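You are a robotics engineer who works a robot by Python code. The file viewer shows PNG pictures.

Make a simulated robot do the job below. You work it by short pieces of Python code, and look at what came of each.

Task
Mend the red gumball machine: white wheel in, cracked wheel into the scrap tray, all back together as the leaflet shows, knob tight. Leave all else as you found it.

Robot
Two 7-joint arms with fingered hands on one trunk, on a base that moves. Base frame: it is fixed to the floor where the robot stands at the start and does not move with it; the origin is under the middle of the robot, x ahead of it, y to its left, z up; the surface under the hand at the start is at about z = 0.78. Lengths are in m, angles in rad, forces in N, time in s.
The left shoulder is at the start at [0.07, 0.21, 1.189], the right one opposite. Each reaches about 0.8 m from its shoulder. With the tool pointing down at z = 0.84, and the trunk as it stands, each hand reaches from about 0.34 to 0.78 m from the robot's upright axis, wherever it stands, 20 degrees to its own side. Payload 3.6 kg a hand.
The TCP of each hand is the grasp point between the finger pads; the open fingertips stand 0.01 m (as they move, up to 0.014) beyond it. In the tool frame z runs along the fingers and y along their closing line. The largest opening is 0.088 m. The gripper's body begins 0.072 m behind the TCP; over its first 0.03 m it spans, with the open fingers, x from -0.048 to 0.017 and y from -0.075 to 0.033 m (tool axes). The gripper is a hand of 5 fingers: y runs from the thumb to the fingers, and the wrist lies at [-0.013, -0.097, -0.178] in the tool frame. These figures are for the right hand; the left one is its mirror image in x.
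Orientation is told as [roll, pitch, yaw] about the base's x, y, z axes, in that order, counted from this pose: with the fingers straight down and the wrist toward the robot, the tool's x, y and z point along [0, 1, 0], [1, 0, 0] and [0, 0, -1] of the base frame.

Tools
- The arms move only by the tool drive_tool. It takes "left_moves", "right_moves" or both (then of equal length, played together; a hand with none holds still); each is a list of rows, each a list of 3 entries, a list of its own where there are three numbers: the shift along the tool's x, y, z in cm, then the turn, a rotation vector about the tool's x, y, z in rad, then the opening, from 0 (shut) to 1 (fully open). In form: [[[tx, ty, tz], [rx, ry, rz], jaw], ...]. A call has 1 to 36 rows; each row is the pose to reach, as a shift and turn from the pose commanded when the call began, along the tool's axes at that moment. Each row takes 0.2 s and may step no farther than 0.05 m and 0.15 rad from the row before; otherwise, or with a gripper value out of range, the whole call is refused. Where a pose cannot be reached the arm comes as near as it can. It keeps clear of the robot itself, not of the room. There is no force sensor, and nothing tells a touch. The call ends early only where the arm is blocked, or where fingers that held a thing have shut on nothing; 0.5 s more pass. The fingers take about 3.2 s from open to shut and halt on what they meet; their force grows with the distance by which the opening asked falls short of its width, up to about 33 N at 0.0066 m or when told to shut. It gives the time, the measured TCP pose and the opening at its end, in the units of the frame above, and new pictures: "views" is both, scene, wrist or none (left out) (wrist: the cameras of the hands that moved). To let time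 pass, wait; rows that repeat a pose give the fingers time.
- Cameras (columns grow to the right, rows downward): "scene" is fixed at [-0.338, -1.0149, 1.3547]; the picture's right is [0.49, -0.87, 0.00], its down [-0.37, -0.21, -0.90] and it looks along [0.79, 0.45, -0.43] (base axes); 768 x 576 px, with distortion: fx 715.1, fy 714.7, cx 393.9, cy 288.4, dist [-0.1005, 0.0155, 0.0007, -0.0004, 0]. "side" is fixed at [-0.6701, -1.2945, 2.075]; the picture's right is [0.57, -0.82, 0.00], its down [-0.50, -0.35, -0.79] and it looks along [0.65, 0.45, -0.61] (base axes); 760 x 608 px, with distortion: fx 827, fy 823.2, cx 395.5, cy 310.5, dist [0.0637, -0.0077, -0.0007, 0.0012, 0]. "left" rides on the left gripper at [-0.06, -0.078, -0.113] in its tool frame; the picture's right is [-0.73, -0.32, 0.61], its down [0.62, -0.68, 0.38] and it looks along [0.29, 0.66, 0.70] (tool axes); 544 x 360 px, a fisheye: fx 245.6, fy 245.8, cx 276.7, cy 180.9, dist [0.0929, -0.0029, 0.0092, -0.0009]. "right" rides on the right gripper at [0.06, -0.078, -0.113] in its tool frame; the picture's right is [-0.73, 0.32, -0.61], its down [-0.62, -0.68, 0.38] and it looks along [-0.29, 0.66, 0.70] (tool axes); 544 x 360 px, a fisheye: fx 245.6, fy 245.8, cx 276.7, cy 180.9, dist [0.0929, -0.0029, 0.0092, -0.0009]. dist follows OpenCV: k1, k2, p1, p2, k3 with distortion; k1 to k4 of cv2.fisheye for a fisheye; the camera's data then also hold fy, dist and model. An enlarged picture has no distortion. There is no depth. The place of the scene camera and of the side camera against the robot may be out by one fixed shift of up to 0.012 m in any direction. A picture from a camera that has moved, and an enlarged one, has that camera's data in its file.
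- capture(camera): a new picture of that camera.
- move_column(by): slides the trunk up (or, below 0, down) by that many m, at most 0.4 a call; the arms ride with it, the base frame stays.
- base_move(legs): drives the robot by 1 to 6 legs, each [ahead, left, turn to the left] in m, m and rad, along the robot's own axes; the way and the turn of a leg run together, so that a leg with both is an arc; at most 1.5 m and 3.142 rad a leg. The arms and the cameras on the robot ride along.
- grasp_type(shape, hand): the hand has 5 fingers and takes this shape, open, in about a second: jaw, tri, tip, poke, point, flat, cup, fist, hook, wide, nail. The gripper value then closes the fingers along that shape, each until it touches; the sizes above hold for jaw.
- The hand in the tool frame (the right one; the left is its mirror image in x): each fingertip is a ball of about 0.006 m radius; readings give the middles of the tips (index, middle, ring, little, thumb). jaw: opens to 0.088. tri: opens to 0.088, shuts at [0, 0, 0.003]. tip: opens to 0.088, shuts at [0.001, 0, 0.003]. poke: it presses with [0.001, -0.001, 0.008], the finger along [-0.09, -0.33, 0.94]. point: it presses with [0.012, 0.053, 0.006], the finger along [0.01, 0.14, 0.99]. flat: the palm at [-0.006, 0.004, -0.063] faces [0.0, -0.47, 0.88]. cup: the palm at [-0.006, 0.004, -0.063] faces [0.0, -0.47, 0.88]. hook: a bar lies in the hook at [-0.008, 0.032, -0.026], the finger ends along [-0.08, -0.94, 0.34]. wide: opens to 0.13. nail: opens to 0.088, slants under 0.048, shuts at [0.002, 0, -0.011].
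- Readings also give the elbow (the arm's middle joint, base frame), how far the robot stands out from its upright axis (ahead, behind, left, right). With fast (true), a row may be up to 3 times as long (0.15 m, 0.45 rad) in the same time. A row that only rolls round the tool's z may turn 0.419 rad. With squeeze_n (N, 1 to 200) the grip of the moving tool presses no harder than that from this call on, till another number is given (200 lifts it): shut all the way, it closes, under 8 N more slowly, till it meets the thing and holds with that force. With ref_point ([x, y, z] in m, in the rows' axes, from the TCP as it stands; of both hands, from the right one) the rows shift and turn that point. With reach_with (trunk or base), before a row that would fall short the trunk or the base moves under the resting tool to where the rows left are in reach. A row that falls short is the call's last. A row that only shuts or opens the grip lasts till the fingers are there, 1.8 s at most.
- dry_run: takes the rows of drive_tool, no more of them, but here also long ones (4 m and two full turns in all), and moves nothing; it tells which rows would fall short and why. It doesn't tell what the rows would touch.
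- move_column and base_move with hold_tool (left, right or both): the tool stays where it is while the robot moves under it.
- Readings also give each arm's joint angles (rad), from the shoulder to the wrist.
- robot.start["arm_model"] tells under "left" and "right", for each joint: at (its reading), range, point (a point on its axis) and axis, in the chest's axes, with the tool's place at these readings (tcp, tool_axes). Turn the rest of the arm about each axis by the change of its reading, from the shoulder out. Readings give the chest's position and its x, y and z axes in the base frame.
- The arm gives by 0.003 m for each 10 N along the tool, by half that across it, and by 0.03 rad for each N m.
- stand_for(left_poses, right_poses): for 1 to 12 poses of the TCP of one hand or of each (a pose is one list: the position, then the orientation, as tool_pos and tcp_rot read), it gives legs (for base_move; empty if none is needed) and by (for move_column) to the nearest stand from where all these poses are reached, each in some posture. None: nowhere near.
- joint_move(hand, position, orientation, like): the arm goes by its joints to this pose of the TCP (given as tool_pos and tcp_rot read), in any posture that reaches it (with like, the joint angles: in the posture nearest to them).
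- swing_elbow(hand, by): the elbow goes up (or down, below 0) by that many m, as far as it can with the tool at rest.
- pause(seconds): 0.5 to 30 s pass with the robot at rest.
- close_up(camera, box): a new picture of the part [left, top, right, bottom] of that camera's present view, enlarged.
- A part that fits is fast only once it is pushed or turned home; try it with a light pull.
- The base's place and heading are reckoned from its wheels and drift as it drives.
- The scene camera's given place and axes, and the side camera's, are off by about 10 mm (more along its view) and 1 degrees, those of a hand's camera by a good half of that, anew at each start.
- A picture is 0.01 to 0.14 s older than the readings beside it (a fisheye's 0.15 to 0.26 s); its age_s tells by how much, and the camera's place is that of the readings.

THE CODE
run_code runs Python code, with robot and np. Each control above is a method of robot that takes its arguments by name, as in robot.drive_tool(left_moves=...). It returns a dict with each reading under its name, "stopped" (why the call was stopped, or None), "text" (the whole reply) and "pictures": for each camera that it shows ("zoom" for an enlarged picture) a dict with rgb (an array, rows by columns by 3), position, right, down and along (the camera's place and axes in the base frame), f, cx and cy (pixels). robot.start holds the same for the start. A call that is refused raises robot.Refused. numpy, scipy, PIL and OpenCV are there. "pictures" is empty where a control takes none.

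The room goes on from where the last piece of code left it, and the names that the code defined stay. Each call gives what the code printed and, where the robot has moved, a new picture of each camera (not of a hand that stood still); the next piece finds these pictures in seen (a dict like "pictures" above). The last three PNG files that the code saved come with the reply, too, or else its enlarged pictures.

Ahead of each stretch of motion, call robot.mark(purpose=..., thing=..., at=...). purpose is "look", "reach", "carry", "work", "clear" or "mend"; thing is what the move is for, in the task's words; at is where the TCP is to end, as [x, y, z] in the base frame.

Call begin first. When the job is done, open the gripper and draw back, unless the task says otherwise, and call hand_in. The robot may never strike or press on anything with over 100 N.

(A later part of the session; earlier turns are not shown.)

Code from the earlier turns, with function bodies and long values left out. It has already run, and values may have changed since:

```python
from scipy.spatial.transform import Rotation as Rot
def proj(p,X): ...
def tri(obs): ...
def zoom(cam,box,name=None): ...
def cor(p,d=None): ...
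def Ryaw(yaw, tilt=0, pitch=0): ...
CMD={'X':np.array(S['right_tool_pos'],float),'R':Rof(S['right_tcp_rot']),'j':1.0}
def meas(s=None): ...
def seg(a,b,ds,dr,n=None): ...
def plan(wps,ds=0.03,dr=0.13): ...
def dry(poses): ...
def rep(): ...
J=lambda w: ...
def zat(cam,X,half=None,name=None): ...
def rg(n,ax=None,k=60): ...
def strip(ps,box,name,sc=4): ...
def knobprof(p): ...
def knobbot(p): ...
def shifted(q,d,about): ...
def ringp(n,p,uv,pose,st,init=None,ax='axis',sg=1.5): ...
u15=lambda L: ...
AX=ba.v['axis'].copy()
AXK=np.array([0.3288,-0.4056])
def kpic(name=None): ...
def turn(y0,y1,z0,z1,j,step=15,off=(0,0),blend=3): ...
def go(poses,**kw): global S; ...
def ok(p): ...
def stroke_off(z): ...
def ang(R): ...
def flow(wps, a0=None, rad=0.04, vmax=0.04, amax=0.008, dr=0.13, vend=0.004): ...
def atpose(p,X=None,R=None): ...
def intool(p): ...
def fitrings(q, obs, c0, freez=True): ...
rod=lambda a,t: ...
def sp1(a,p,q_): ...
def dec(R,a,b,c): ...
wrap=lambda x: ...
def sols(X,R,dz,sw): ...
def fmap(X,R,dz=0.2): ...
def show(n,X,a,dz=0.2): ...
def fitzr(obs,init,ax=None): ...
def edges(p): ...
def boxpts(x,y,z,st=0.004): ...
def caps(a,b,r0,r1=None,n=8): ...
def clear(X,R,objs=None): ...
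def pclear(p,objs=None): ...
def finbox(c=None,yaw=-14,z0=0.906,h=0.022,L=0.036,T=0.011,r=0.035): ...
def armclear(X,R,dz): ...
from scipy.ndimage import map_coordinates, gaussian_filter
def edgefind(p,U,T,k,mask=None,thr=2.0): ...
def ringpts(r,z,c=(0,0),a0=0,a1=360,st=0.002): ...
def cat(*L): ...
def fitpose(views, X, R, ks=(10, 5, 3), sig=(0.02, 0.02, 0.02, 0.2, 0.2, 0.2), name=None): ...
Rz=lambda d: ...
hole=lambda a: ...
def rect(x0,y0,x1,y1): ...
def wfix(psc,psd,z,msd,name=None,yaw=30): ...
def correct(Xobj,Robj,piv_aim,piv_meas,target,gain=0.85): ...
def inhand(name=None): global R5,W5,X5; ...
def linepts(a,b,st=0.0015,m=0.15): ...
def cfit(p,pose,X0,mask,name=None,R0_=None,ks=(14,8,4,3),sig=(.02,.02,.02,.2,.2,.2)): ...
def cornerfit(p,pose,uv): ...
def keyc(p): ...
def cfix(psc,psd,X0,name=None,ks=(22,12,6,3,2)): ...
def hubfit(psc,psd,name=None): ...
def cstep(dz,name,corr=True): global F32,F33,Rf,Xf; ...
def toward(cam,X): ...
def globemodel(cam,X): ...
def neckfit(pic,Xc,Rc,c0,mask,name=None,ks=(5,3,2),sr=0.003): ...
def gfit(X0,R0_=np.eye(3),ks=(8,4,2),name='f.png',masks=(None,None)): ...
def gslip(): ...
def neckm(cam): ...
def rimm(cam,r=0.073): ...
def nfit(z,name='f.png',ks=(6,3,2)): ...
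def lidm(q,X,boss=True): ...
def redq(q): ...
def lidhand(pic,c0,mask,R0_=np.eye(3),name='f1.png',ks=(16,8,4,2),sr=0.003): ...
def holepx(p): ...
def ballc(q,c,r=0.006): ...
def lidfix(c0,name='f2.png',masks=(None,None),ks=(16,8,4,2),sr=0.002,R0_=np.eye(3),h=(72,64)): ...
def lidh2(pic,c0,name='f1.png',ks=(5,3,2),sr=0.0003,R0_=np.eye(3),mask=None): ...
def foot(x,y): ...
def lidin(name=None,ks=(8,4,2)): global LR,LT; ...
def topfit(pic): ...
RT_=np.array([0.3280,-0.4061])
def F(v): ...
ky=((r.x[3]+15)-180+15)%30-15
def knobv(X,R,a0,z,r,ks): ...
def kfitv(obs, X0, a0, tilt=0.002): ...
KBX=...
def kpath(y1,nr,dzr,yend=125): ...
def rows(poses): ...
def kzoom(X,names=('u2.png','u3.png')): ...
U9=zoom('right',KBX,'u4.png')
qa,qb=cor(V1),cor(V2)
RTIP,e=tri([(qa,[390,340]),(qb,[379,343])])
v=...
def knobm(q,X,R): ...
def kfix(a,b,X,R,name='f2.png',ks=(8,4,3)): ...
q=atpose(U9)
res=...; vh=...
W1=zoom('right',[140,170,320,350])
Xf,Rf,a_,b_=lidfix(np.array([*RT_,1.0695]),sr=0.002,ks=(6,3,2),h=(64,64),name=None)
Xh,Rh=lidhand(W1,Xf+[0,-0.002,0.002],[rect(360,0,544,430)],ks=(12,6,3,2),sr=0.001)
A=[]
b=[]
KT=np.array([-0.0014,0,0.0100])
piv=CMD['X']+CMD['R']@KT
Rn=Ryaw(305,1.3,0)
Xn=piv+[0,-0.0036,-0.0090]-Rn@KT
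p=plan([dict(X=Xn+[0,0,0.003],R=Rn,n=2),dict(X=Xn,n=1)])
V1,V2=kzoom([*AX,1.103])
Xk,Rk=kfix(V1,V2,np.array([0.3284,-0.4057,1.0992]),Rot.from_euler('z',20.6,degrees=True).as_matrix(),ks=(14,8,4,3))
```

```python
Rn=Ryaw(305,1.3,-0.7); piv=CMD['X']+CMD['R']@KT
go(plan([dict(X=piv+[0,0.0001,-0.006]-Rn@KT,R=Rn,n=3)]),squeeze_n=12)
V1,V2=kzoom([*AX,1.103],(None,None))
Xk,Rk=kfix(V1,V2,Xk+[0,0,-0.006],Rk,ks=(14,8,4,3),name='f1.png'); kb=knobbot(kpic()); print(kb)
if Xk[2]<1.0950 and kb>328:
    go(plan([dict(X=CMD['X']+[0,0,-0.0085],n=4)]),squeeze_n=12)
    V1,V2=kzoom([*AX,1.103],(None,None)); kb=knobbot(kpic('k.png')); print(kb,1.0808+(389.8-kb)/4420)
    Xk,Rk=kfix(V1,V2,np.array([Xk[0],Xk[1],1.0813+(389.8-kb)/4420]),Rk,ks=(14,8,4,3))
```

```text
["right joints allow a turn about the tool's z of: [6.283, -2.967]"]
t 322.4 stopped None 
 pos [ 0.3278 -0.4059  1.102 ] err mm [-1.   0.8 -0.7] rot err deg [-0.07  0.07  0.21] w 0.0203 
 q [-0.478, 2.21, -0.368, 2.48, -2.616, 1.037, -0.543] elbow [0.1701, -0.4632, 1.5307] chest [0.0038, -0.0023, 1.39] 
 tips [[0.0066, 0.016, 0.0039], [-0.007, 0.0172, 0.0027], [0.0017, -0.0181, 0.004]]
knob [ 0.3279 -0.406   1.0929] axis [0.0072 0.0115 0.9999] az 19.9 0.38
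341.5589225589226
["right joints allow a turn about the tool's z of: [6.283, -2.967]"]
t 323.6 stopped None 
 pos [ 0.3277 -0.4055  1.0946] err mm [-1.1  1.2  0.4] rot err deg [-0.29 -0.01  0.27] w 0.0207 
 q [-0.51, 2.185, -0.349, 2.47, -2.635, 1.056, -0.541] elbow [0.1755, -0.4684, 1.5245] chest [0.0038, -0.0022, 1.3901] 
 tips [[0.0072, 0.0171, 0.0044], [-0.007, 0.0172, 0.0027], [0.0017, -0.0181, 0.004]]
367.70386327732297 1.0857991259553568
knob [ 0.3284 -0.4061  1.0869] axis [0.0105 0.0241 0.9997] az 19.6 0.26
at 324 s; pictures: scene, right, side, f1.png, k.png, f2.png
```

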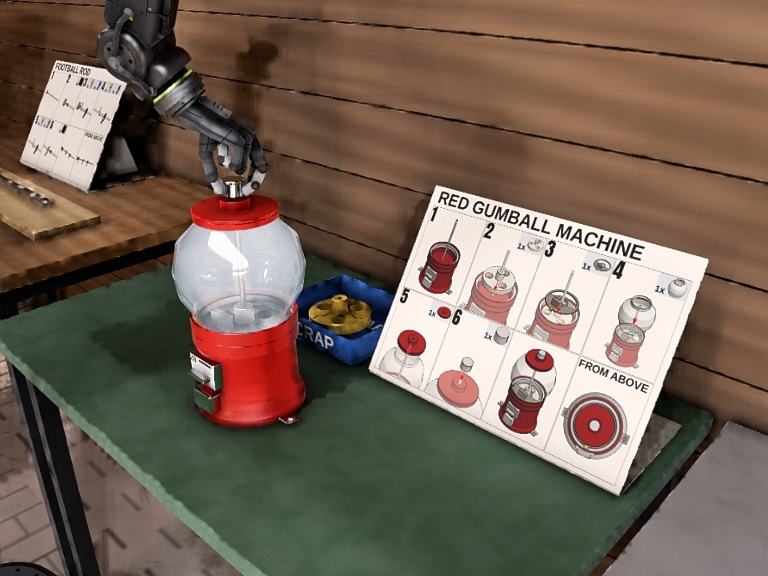

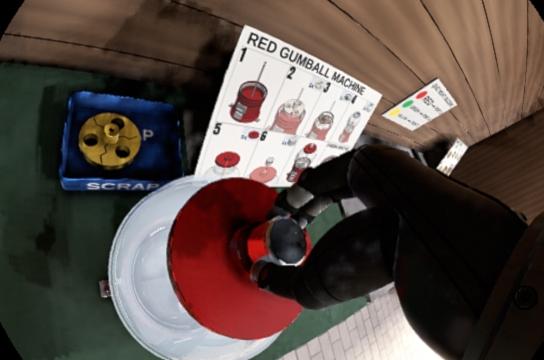

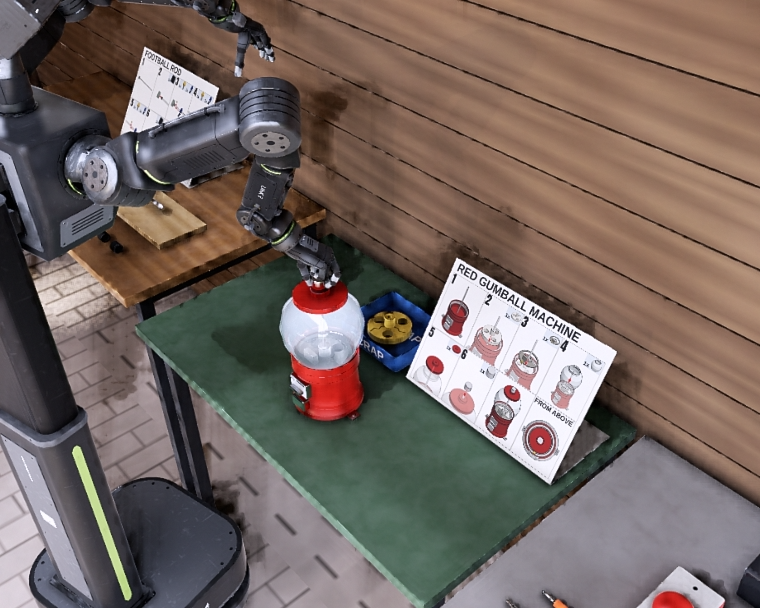

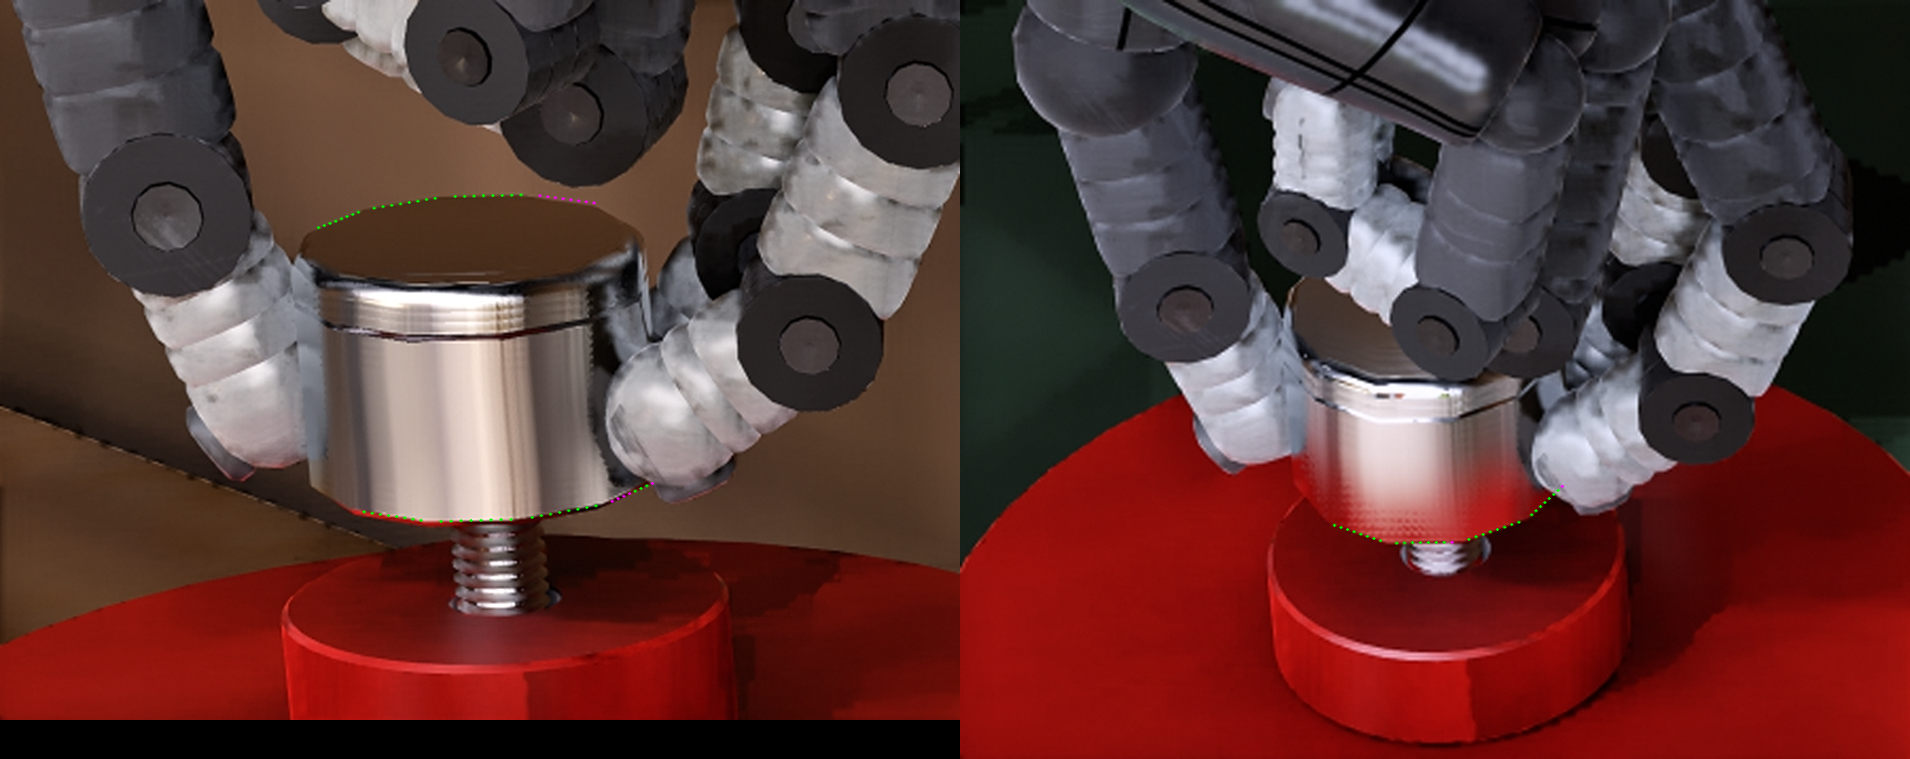

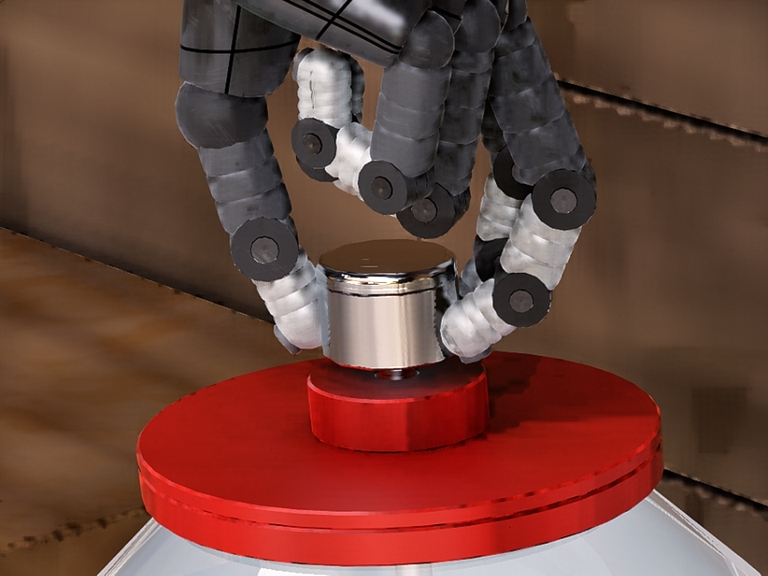

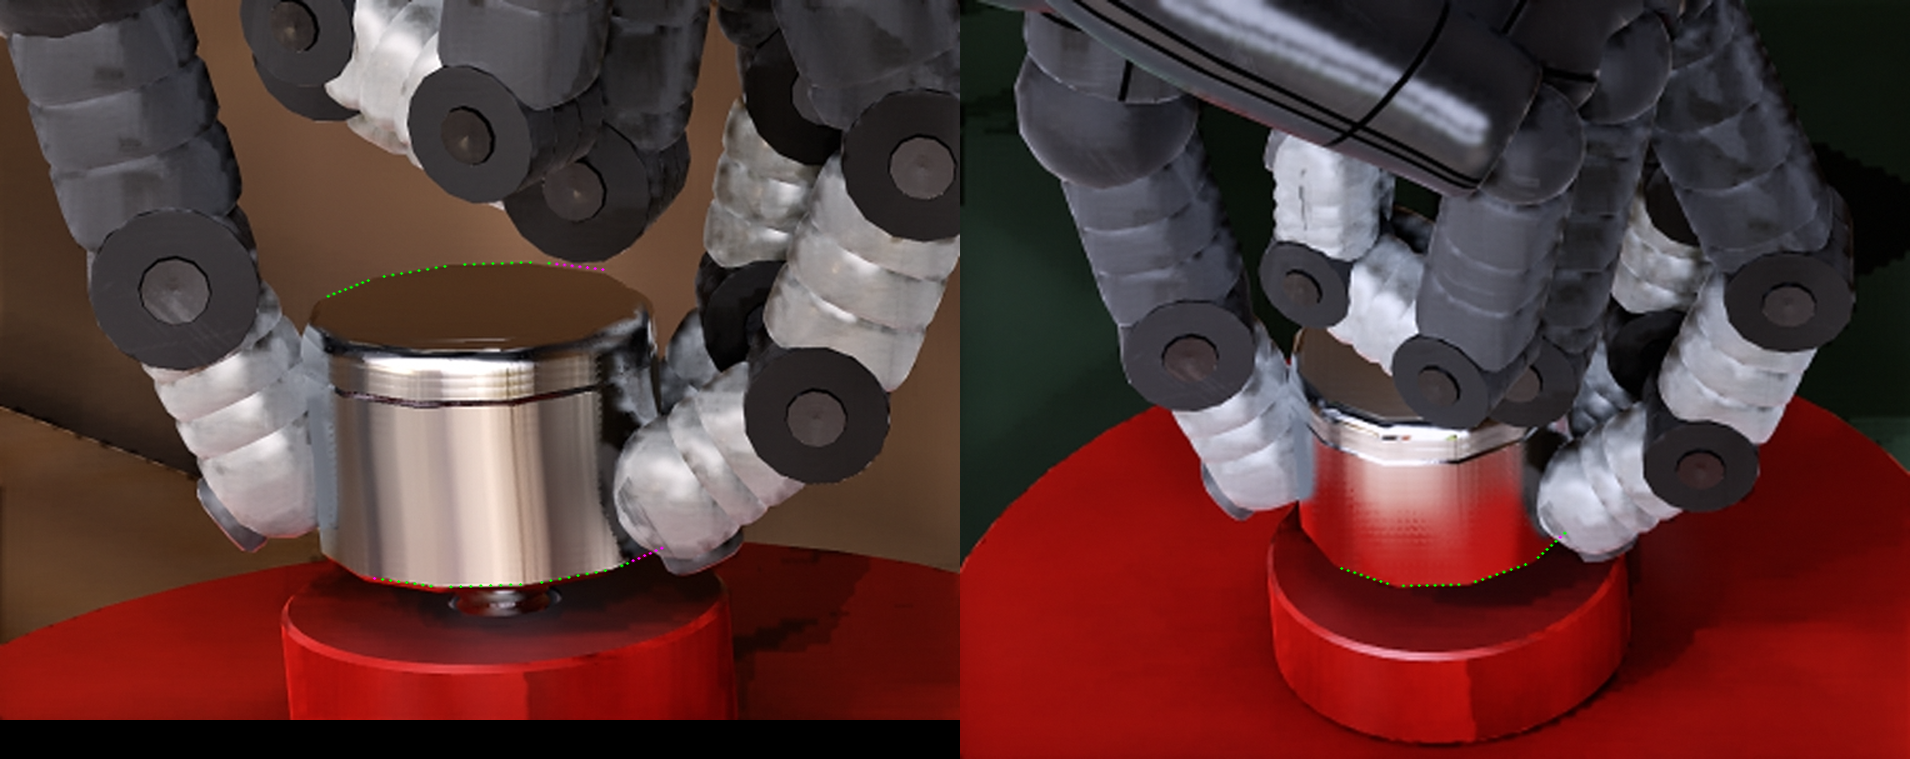

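```python
robot.mark(purpose='work',thing='knob',at=[0.3285,-0.406,1.0925])
AXK0=np.array(AXK).copy(); AXK=np.array([0.3285,-0.4062]); OFF=(-0.0012,0)
z=CMD['X'][2]; p=turn(305,155,z,z,0,15,off=OFF,blend=7)
p=[(X_,R_@Ryaw(0).T@Ryaw(0,1.3*max(0,1-(i+1)/8),-0.7*max(0,1-(i+1)/8)),j) for i,(X_,R_,j) in enumerate(p)]
def kaxis(name=None):
    w=zoom('right',[140,160,335,355]); return lidhand(w,np.array([0.328,-0.4075,1.0695]),[rect(310,0,544,440)],ks=(12,6,3,2),sr=0.001,name=name)[0]
kaxis()
if ok(p):
    go(p,squeeze_n=12); kb=knobbot(kpic('k.png')); print(kb); kaxis('f1.png'); U10=zoom('right',KBX,'u4.png')
```

```text
lid [ 0.328  -0.407   1.0681] in tool [-1.4  0.2 26.1] axis [-0.0001  0.      1.    ] [ 0.0226 -0.0123 -0.9997] 0.22
["right joints allow a turn about the tool's z of: [3.665, -2.793]"]
t 326.2 stopped None 
 pos [ 0.3278 -0.4066  1.0953] err mm [-0.2  0.7  1.1] rot err deg [0.12 0.39 0.1 ] w 0.0197 
 q [-0.831, 2.204, 0.038, 1.742, -0.71, 1.244, 0.44] elbow [0.2201, -0.4564, 1.4922] chest [0.0042, -0.0024, 1.39] 
 tips [[0.0078, 0.0156, 0.0032], [-0.0083, 0.0162, 0.0029], [0.0004, -0.0182, 0.0032]]
370.1423353220505
lid [ 0.3287 -0.4081  1.069 ] in tool [ 0.4 -0.9 25.2] axis [-0.0001 -0.      1.    ] [ 0.0001  0.0001 -1.    ] 0.26
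at 326 s; pictures: scene, right, side, k.png, f1.png, u4.png
```

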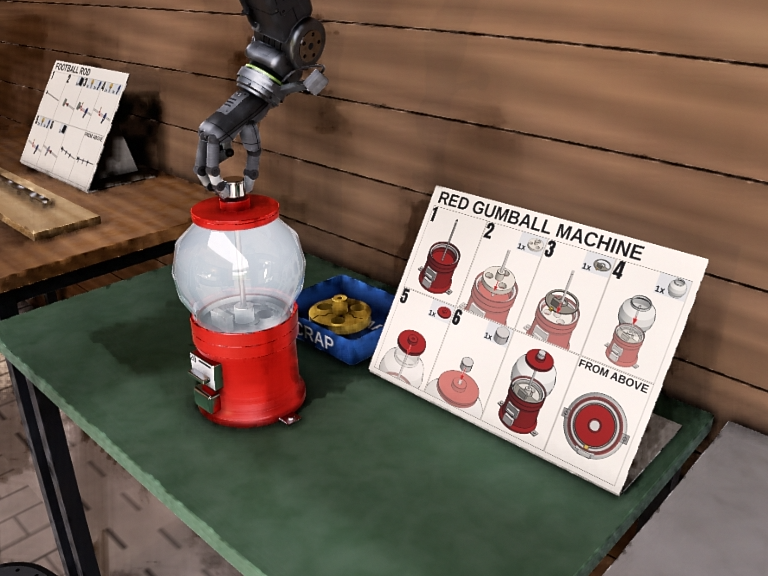

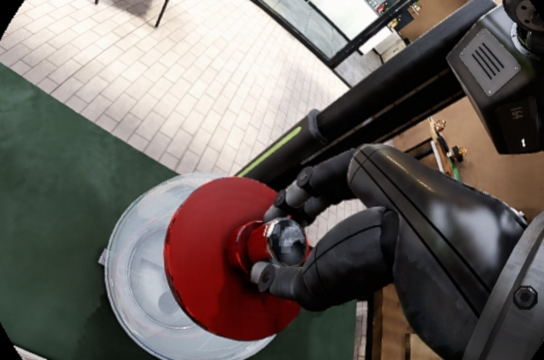

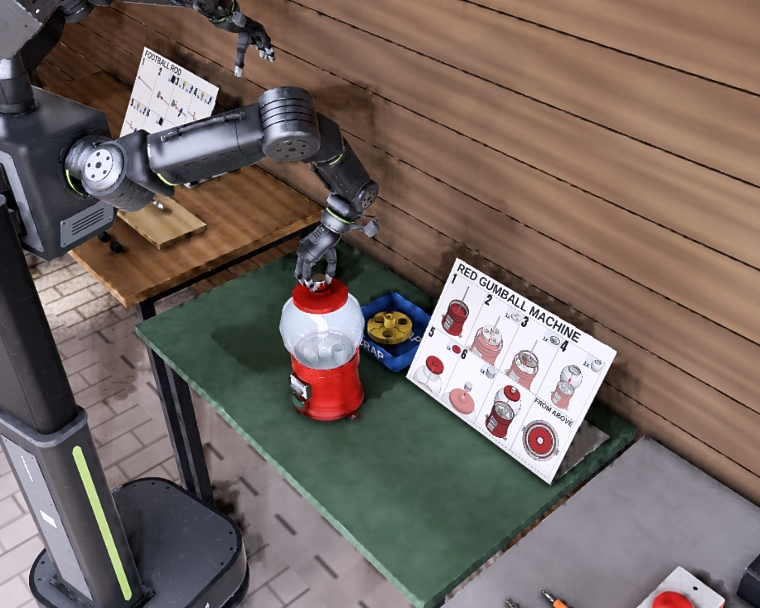

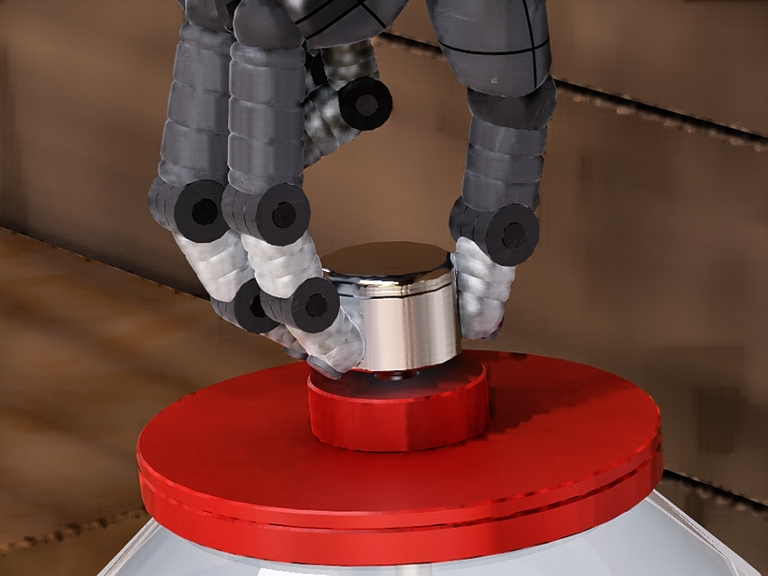

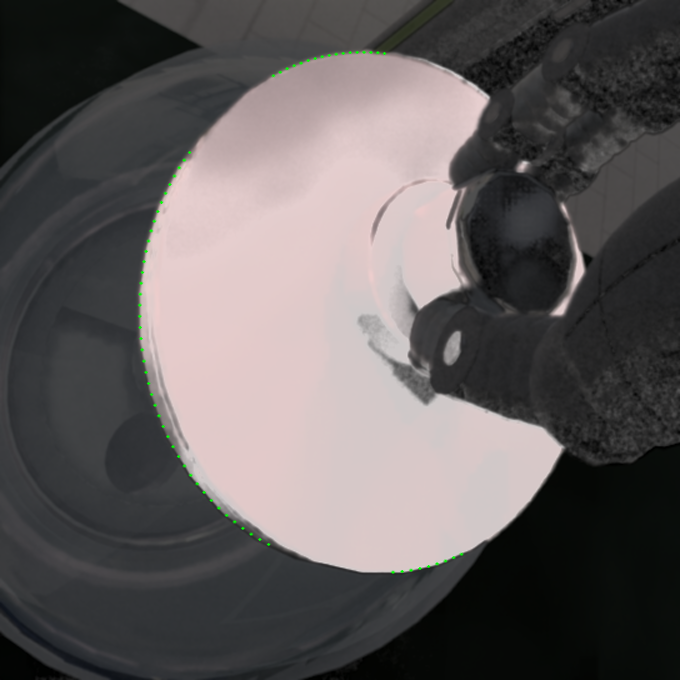

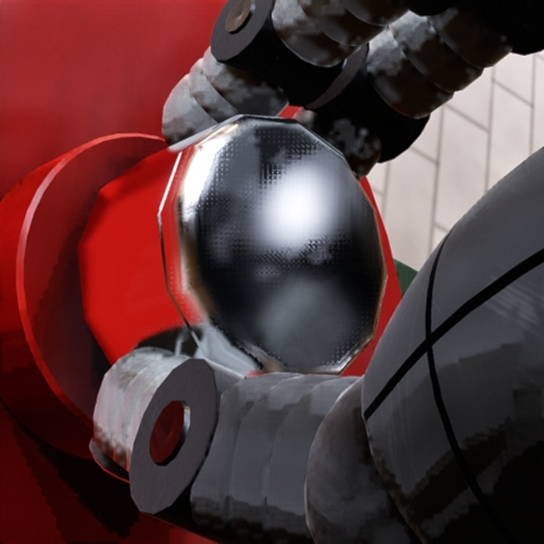

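```python
AXK=np.array([0.3283,-0.4072])
zb=lambda kb:1.0808+(389.8-kb)/4420
z=CMD['X'][2]; p=turn(155,5,z,z+0.0005,0,15,off=OFF,blend=4)
assert ok(p); go(p,squeeze_n=12); kb=knobbot(kpic()); print('kb',kb); kaxis()
def stroke_on(kb,y0=305,y1=5,sq=12):
    z=zb(kb)+0.0108
    p=plan([dict(j=0.5,n=1)])+turn(5,y0,CMD['X'][2],z,0.5,20,off=OFF)
    assert ok(p); go(p); k0=knobbot(kpic('k0.png')); print('kb open',k0); kaxis()
    assert abs(k0-kb)<1.0
    p=plan([dict(j=0,n=1)])+turn(y0,y1,z,z-0.00125*(y0-y1)/360-0.0004,0,15,off=OFF)
    assert ok(p); go(p,squeeze_n=sq); k1=knobbot(kpic('k.png')); print('kb',k1,'expected',k0+5.525*(y0-y1)/360); kaxis(); zoom('right',KBX,'u4.png'); return k1
if 371.6<kb<373.4: kb=stroke_on(kb)
```

```text
["right joints allow a turn about the tool's z of: [1.047, -5.411]"]
t 328.8 stopped None 
 pos [ 0.3275 -0.407   1.0949] err mm [-0.7 -1.   0.2] rot err deg [ 0.39  0.09 -0.07] w 0.0208 
 q [0.337, 1.995, -1.129, 2.323, 0.295, -0.302, 1.403] elbow [0.047, -0.4994, 1.4927] chest [0.0044, -0.0024, 1.3908] 
 tips [[0.0061, 0.0166, 0.0034], [-0.0083, 0.0169, 0.0025], [0.0023, -0.018, 0.0028]]
kb 372.639590443686
lid [ 0.3276 -0.4072  1.0698] in tool [-1.1 -0.7 24.9] axis [-0.0001  0.      1.    ] [ 0. -0. -1.] 0.24
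["right joints allow a turn about the tool's z of: [6.283, -2.967]"]
t 334.4 stopped None 
 pos [ 0.329  -0.4078  1.095 ] err mm [-0.3 -1.3 -0.5] rot err deg [0.15 0.18 0.05] w 0.0442 
 q [-0.571, 2.272, -0.323, 2.461, -2.621, 1.023, -0.475] elbow [0.1938, -0.4535, 1.5372] chest [0.0035, -0.0021, 1.3902] 
 tips [[0.0075, 0.0287, 0.0036], [-0.0071, 0.0282, 0.004], [-0.0002, -0.0297, 0.0038]]
kb open 372.6868022094254
lid [ 0.328  -0.4063  1.0693] in tool [-0.9 -0.9 26.2] axis [-0.0001  0.0001  1.    ] [-0.0001 -0.0001 -1.    ] 0.24
["right joints allow a turn about the tool's z of: [1.047, -5.411]"]
t 340.5 stopped None 
 pos [ 0.3288 -0.4062  1.0946] err mm [ 0.6 -0.2  0.6] rot err deg [ 0.26  0.31 -0.3 ] w 0.0181 
 q [0.337, 1.99, -1.122, 2.32, 0.318, -0.309, 1.388] elbow [0.0477, -0.5031, 1.4905] chest [0.0033, -0.0021, 1.3907] 
 tips [[0.0073, 0.014, 0.0037], [-0.0069, 0.0155, 0.0027], [0.0004, -0.0188, 0.0032]]
kb 377.13313456053925 expected 377.2909688760921
lid [ 0.3259 -0.4082  1.0695] in tool [-2.  -2.5 24.5] axis [-0.0001  0.      1.    ] [ 0.     -0.0001 -1.    ] 0.25
at 340 s; pictures: scene, right, side, k0.png, k.png, u4.png
```

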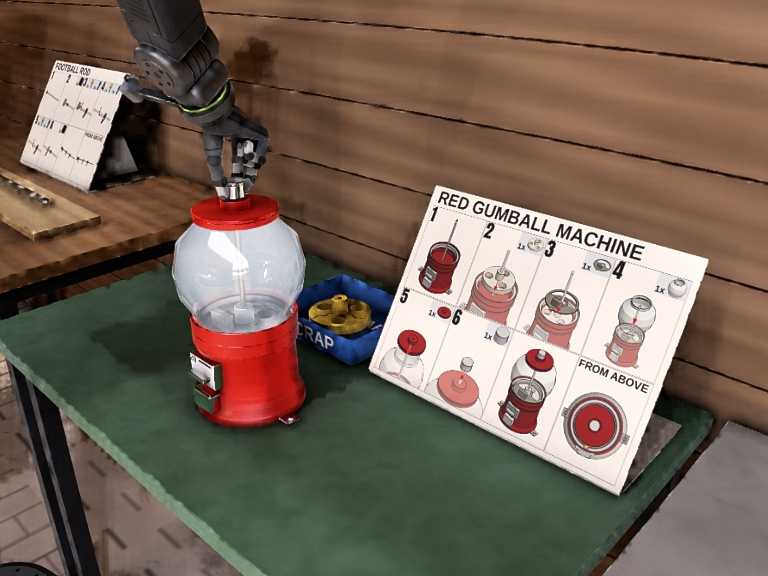

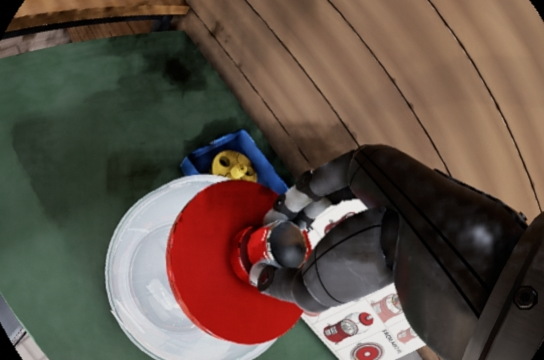

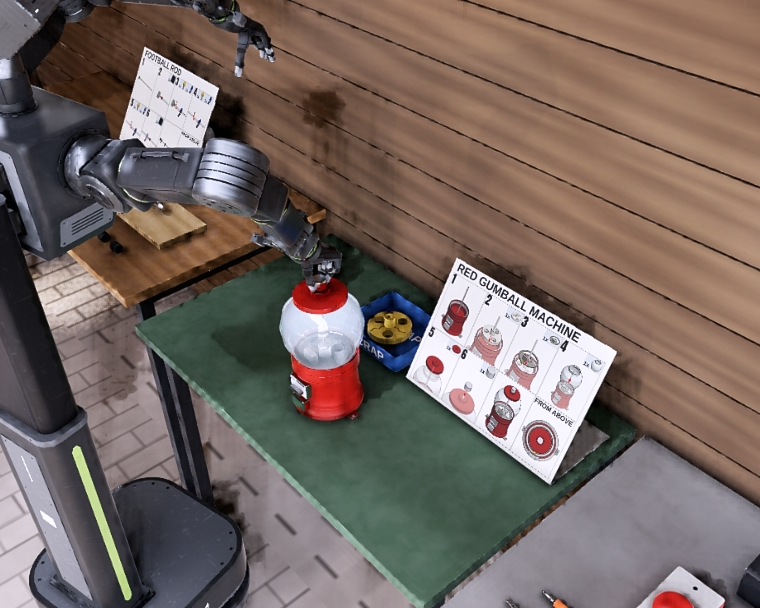

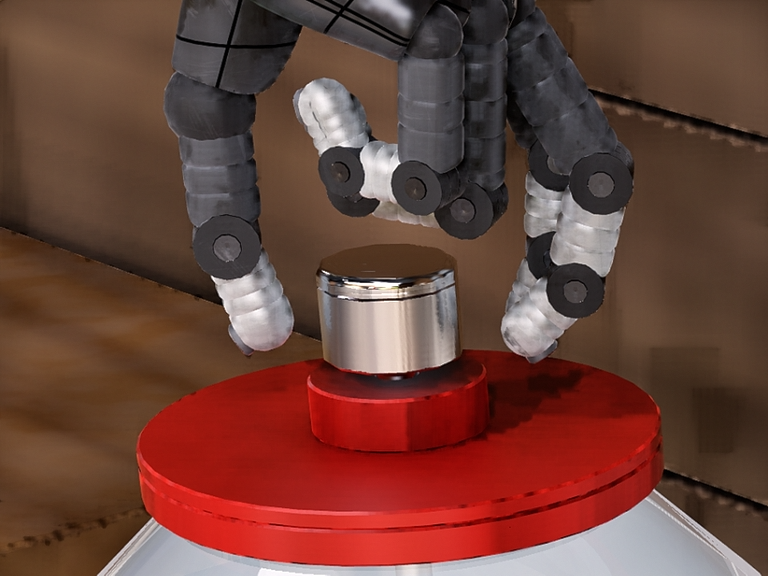

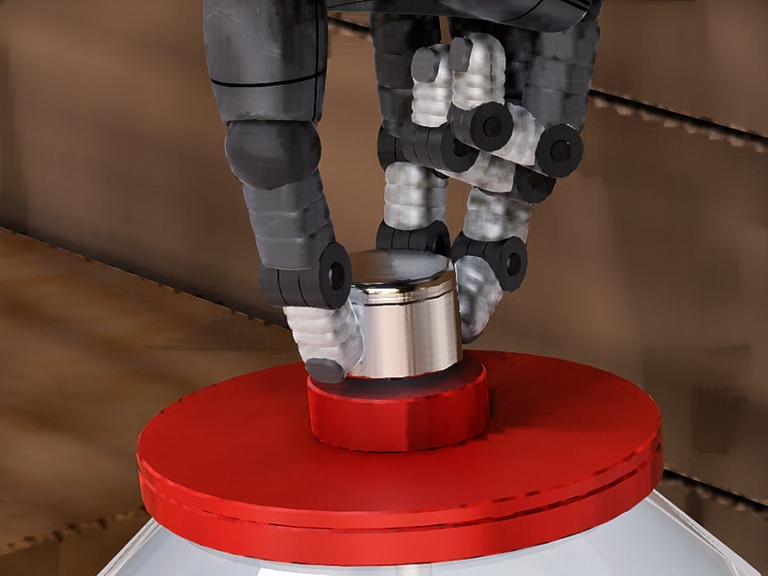

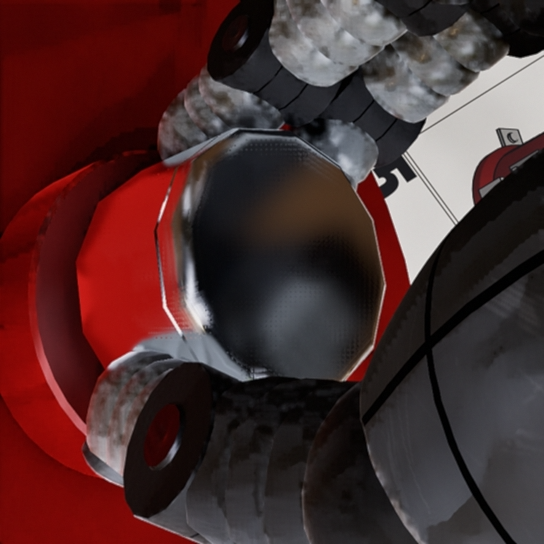

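```python
AXK=np.array([0.3278,-0.4073])
kb=stroke_on(kb)
if 381<kb<382.5: kb=stroke_on(kb)
```

```text
["right joints allow a turn about the tool's z of: [6.283, -2.967]"]
t 345.4 stopped None 
 pos [ 0.3283 -0.4062  1.0947] err mm [-0.5  0.4  0.2] rot err deg [-0.08  0.01  0.17] w 0.044 
 q [-0.565, 2.244, -0.319, 2.466, -2.628, 1.049, -0.49] elbow [0.1919, -0.4555, 1.529] chest [0.0031, -0.0019, 1.3897] 
 tips [[0.0065, 0.0282, 0.0036], [-0.0071, 0.0282, 0.0047], [0.0002, -0.029, 0.0032]]
kb open 377.11201445347785
lid [ 0.3285 -0.4064  1.0691] in tool [-0.1 -0.4 25.4] axis [-0.0001  0.      1.    ] [-0.0001 -0.0001 -1.    ] 0.25
["right joints allow a turn about the tool's z of: [1.047, -5.411]"]
t 351.3 stopped None 
 pos [ 0.3287 -0.4072  1.0935] err mm [ 1.  -1.1  0.5] rot err deg [ 0.    0.   -0.13] w 0.0205 
 q [0.344, 1.991, -1.133, 2.32, 0.3, -0.309, 1.393] elbow [0.0475, -0.5024, 1.4919] chest [0.0043, -0.003, 1.3901] 
 tips [[0.0073, 0.0174, 0.0034], [-0.0076, 0.015, 0.0042], [0.0014, -0.0181, 0.0017]]
kb 381.9612927470876 expected 381.71618112014454
lid [ 0.3265 -0.4057  1.069 ] in tool [ 0.5 -1.2 24. ] axis [-0.  0.  1.] [ 0. -0. -1.] 0.23
["right joints allow a turn about the tool's z of: [6.283, -2.967]"]
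t 356.1 stopped None 
 pos [ 0.3285 -0.4068  1.0937] err mm [-0.3 -0.2  0.3] rot err deg [0.06 0.32 0.34] w 0.0439 
 q [-0.585, 2.283, -0.323, 2.461, -2.632, 1.019, -0.457] elbow [0.2, -0.451, 1.5342] chest [0.0021, -0.0029, 1.3903] 
 tips [[0.006, 0.0283, 0.004], [-0.0073, 0.0279, 0.0022], [0.0004, -0.0284, 0.0021]]
kb open 381.977780648495
lid [ 0.328  -0.4058  1.069 ] in tool [-0.2 -1.1 24.4] axis [-0.0001  0.0001  1.    ] [-0.     -0.0001 -1.    ] 0.25
["right joints allow a turn about the tool's z of: [1.047, -5.411]"]
t 362.0 stopped None 
 pos [ 0.328  -0.4079  1.0932] err mm [ 0.3 -1.8  1.3] rot err deg [-0.01  0.11  0.16] w 0.0208 
 q [0.349, 1.981, -1.136, 2.313, 0.326, -0.312, 1.361] elbow [0.0481, -0.5013, 1.4874] chest [0.0039, -0.0029, 1.3898] 
 tips [[0.008, 0.0164, 0.0021], [-0.0069, 0.0153, 0.0037], [0.0013, -0.0183, 0.0013]]
kb 386.66274663530646 expected 386.5819473151617
lid [ 0.3263 -0.4057  1.0692] in tool [ 0.5 -1.4 22.8] axis [-0.0001 -0.      1.    ] [-0.     -0.0001 -1.    ] 0.24
at 362 s; pictures: scene, side, k0.png, k.png, u4.png
```

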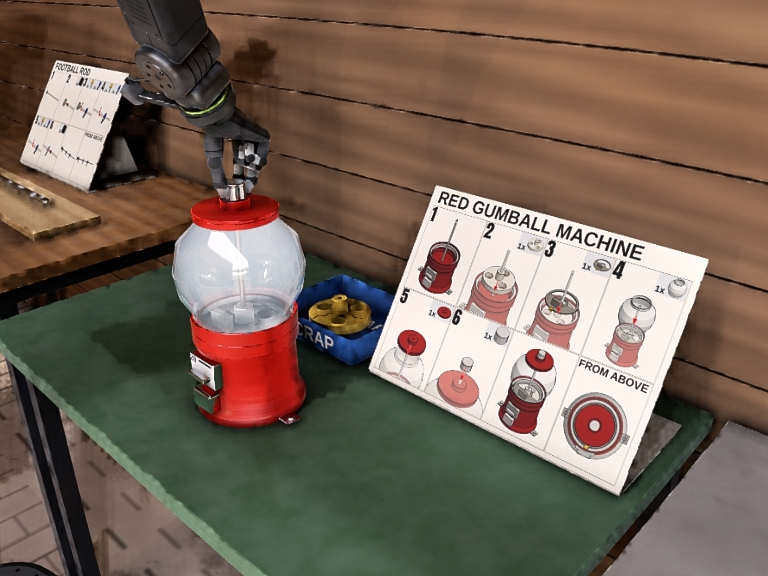

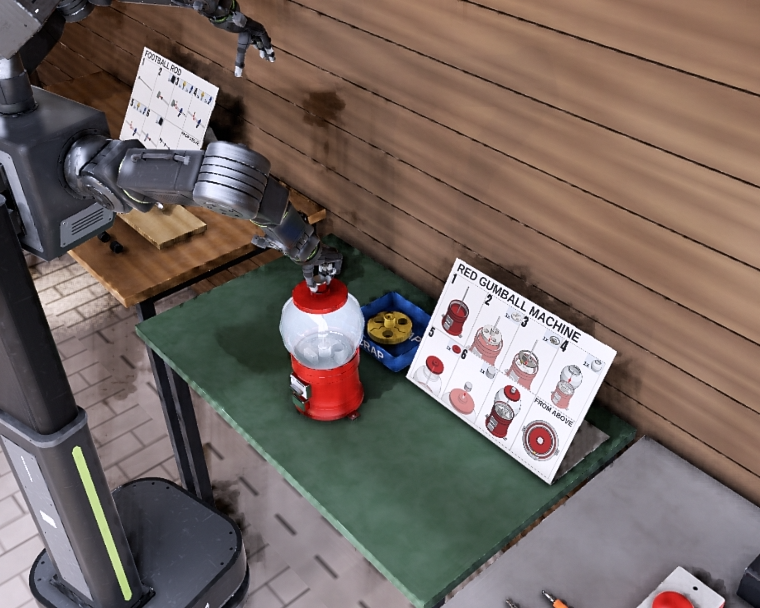

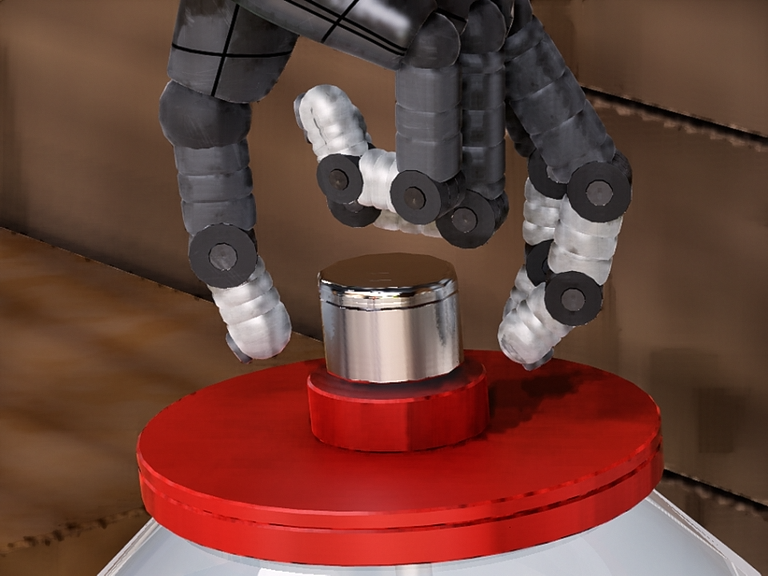

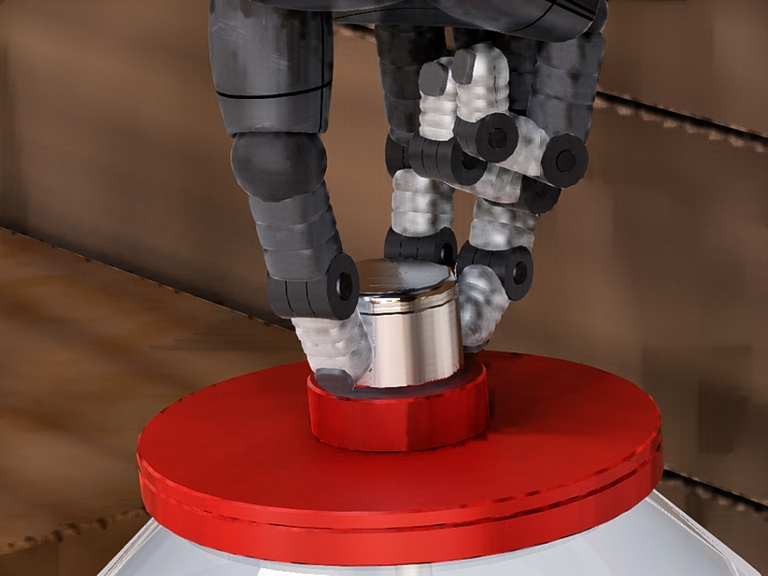

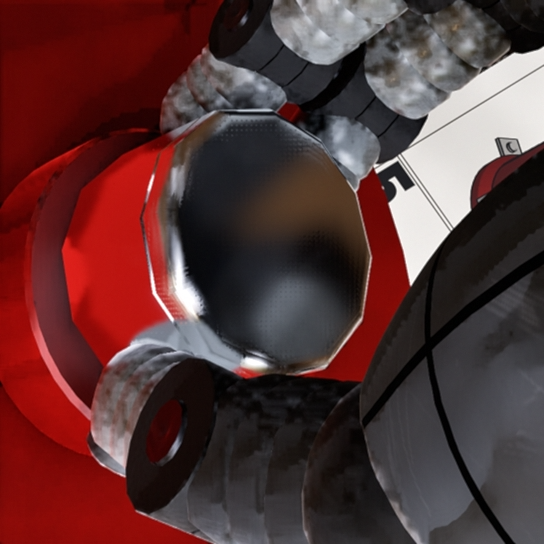

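```python
def kaz(name='f1.png',pic=None,X0=None):
    pic=pic or zoom('right',KBX); q=atpose(pic); best=None
    X0=np.array([*AXK,zb(kb)-0.0003]) if X0 is None else X0
    im=gaussian_filter(np.asarray(pic['rgb']).astype(float),(1,1,0)); G=np.sqrt(sum(np.gradient(im[...,c],axis=a)**2 for c in range(3) for a in(0,1)))
    for a0 in range(0,30,5):
        R_=Rot.from_euler('z',a0,degrees=True).as_matrix(); M=knobm(q,X0,R_)
        X_,R2,e=fitpose([(q,M,None,1)],X0,R_,ks=(16,8,4,2),sig=(.003,.003,.001,.002,.002,.3))
        U=proj(q,X_+M[0]@R2.T); sc=np.mean(np.minimum(map_coordinates(G,[U[:,1],U[:,0]],order=1),15))
        if best is None or sc>best[0]: best=(sc,X_,R2)
    _,X_,R2=best; X_,R2,e=fitpose([(q,knobm(q,X_,R2),None,1)],X_,R2,ks=(3,2),sig=(.003,.003,.001,.002,.002,.3),name=name)
    az=np.degrees(np.arctan2(R2[1,0],R2[0,0]))%30; print('az',round(az,1),'in tool',np.round(CMD['R'].T@(X_-CMD['X'])*1000,1),e); return az
az=kaz()
V1,V2=kzoom([*AX,1.095],(None,'u3.png'))
for a0 in (0,10,20): kfix(V1,V2,np.array([0.3284,-0.4059,zb(kb)+0.0008]),Rot.from_euler('z',a0,degrees=True).as_matrix(),name=None)
```

```text
az 28.8 in tool [ 1.  -0.4 10.3] 0.26
knob [ 0.3279 -0.4059  1.0826] axis [0.0316 0.0173 0.9994] az 0.4 0.64
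knob [ 0.3275 -0.4055  1.0827] axis [ 0.0419 -0.001   0.9991] az 2.8 0.61
knob [ 0.328  -0.4061  1.0828] axis [0.009  0.0268 0.9996] az 0.2 0.51
at 362 s; pictures: f1.png, u3.png
```

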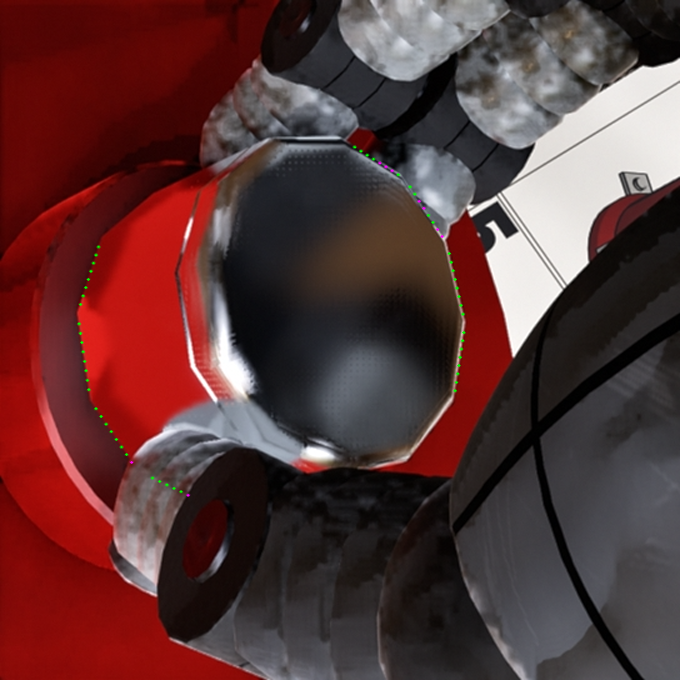

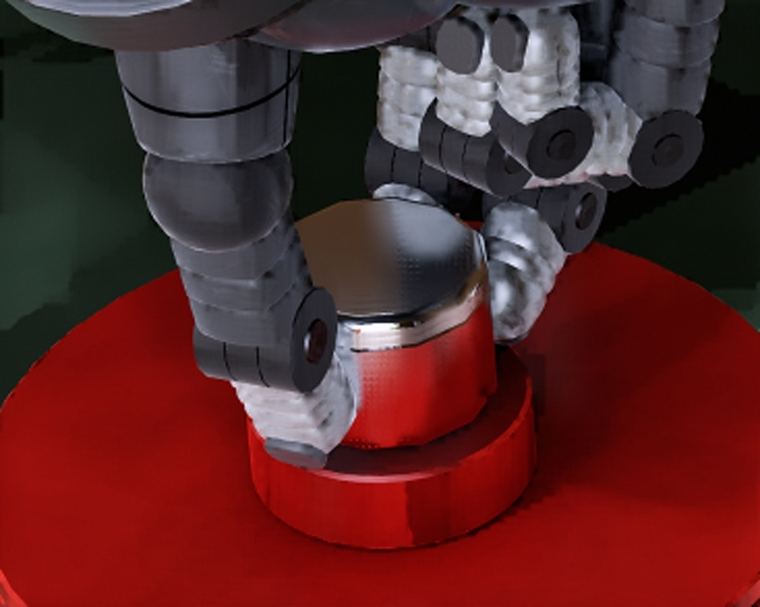

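```python
OFF=(-0.0019,0.0009); z=zb(kb)+0.0112
p=plan([dict(j=0.5,n=1)])+turn(5,314,CMD['X'][2],z,0.5,20,off=OFF)
assert ok(p); go(p); k0=knobbot(kpic()); print(k0); az0=kaz(None)
p=plan([dict(j=0,n=1)])+turn(314,119,z,z-0.0010,0,15,off=OFF)
assert ok(p); go(p,squeeze_n=20); kb=knobbot(kpic('k.png')); print('kb',kb,'expected',k0+5.525*195/360); az=kaz(); print('expected az',(az0-195)%30)
```

```text
["right joints allow a turn about the tool's z of: [6.283, -2.793]"]
t 367.0 stopped None 
 pos [ 0.3281 -0.405   1.0923] err mm [-0.4  0.3 -0.4] rot err deg [-0.36  0.13  0.22] w 0.0437 
 q [-0.541, 2.255, -0.396, 2.473, -2.782, 0.979, -0.536] elbow [0.188, -0.4562, 1.5359] chest [0.0034, -0.0025, 1.3908] 
 tips [[0.0069, 0.0284, 0.0039], [-0.0071, 0.0286, 0.0029], [0.0, -0.0293, 0.0023]]
386.72132963988923
az 28.7 in tool [-0.4  0.5 11.6] 0.23
["right joints allow a turn about the tool's z of: [2.967, -3.491]"]
t 371.5 stopped None 
 pos [ 0.3267 -0.4086  1.0934] err mm [0.1 0.4 1.7] rot err deg [ 0.29  0.42 -0.28] w 0.0184 
 q [-0.679, 2.068, -0.126, 1.721, -0.482, 1.105, 0.744] elbow [0.1817, -0.4817, 1.4854] chest [0.0045, -0.0014, 1.3913] 
 tips [[0.0081, 0.0147, 0.0041], [-0.0079, 0.0164, 0.0032], [0.0007, -0.0173, 0.0013]]
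kb 388.7809719370295 expected 389.71403797322256
az 18.2 in tool [-2.5  0.2 11.5] 0.43
expected az 13.674165724249718
at 371 s; pictures: scene, right, side, k.png, f1.png
```

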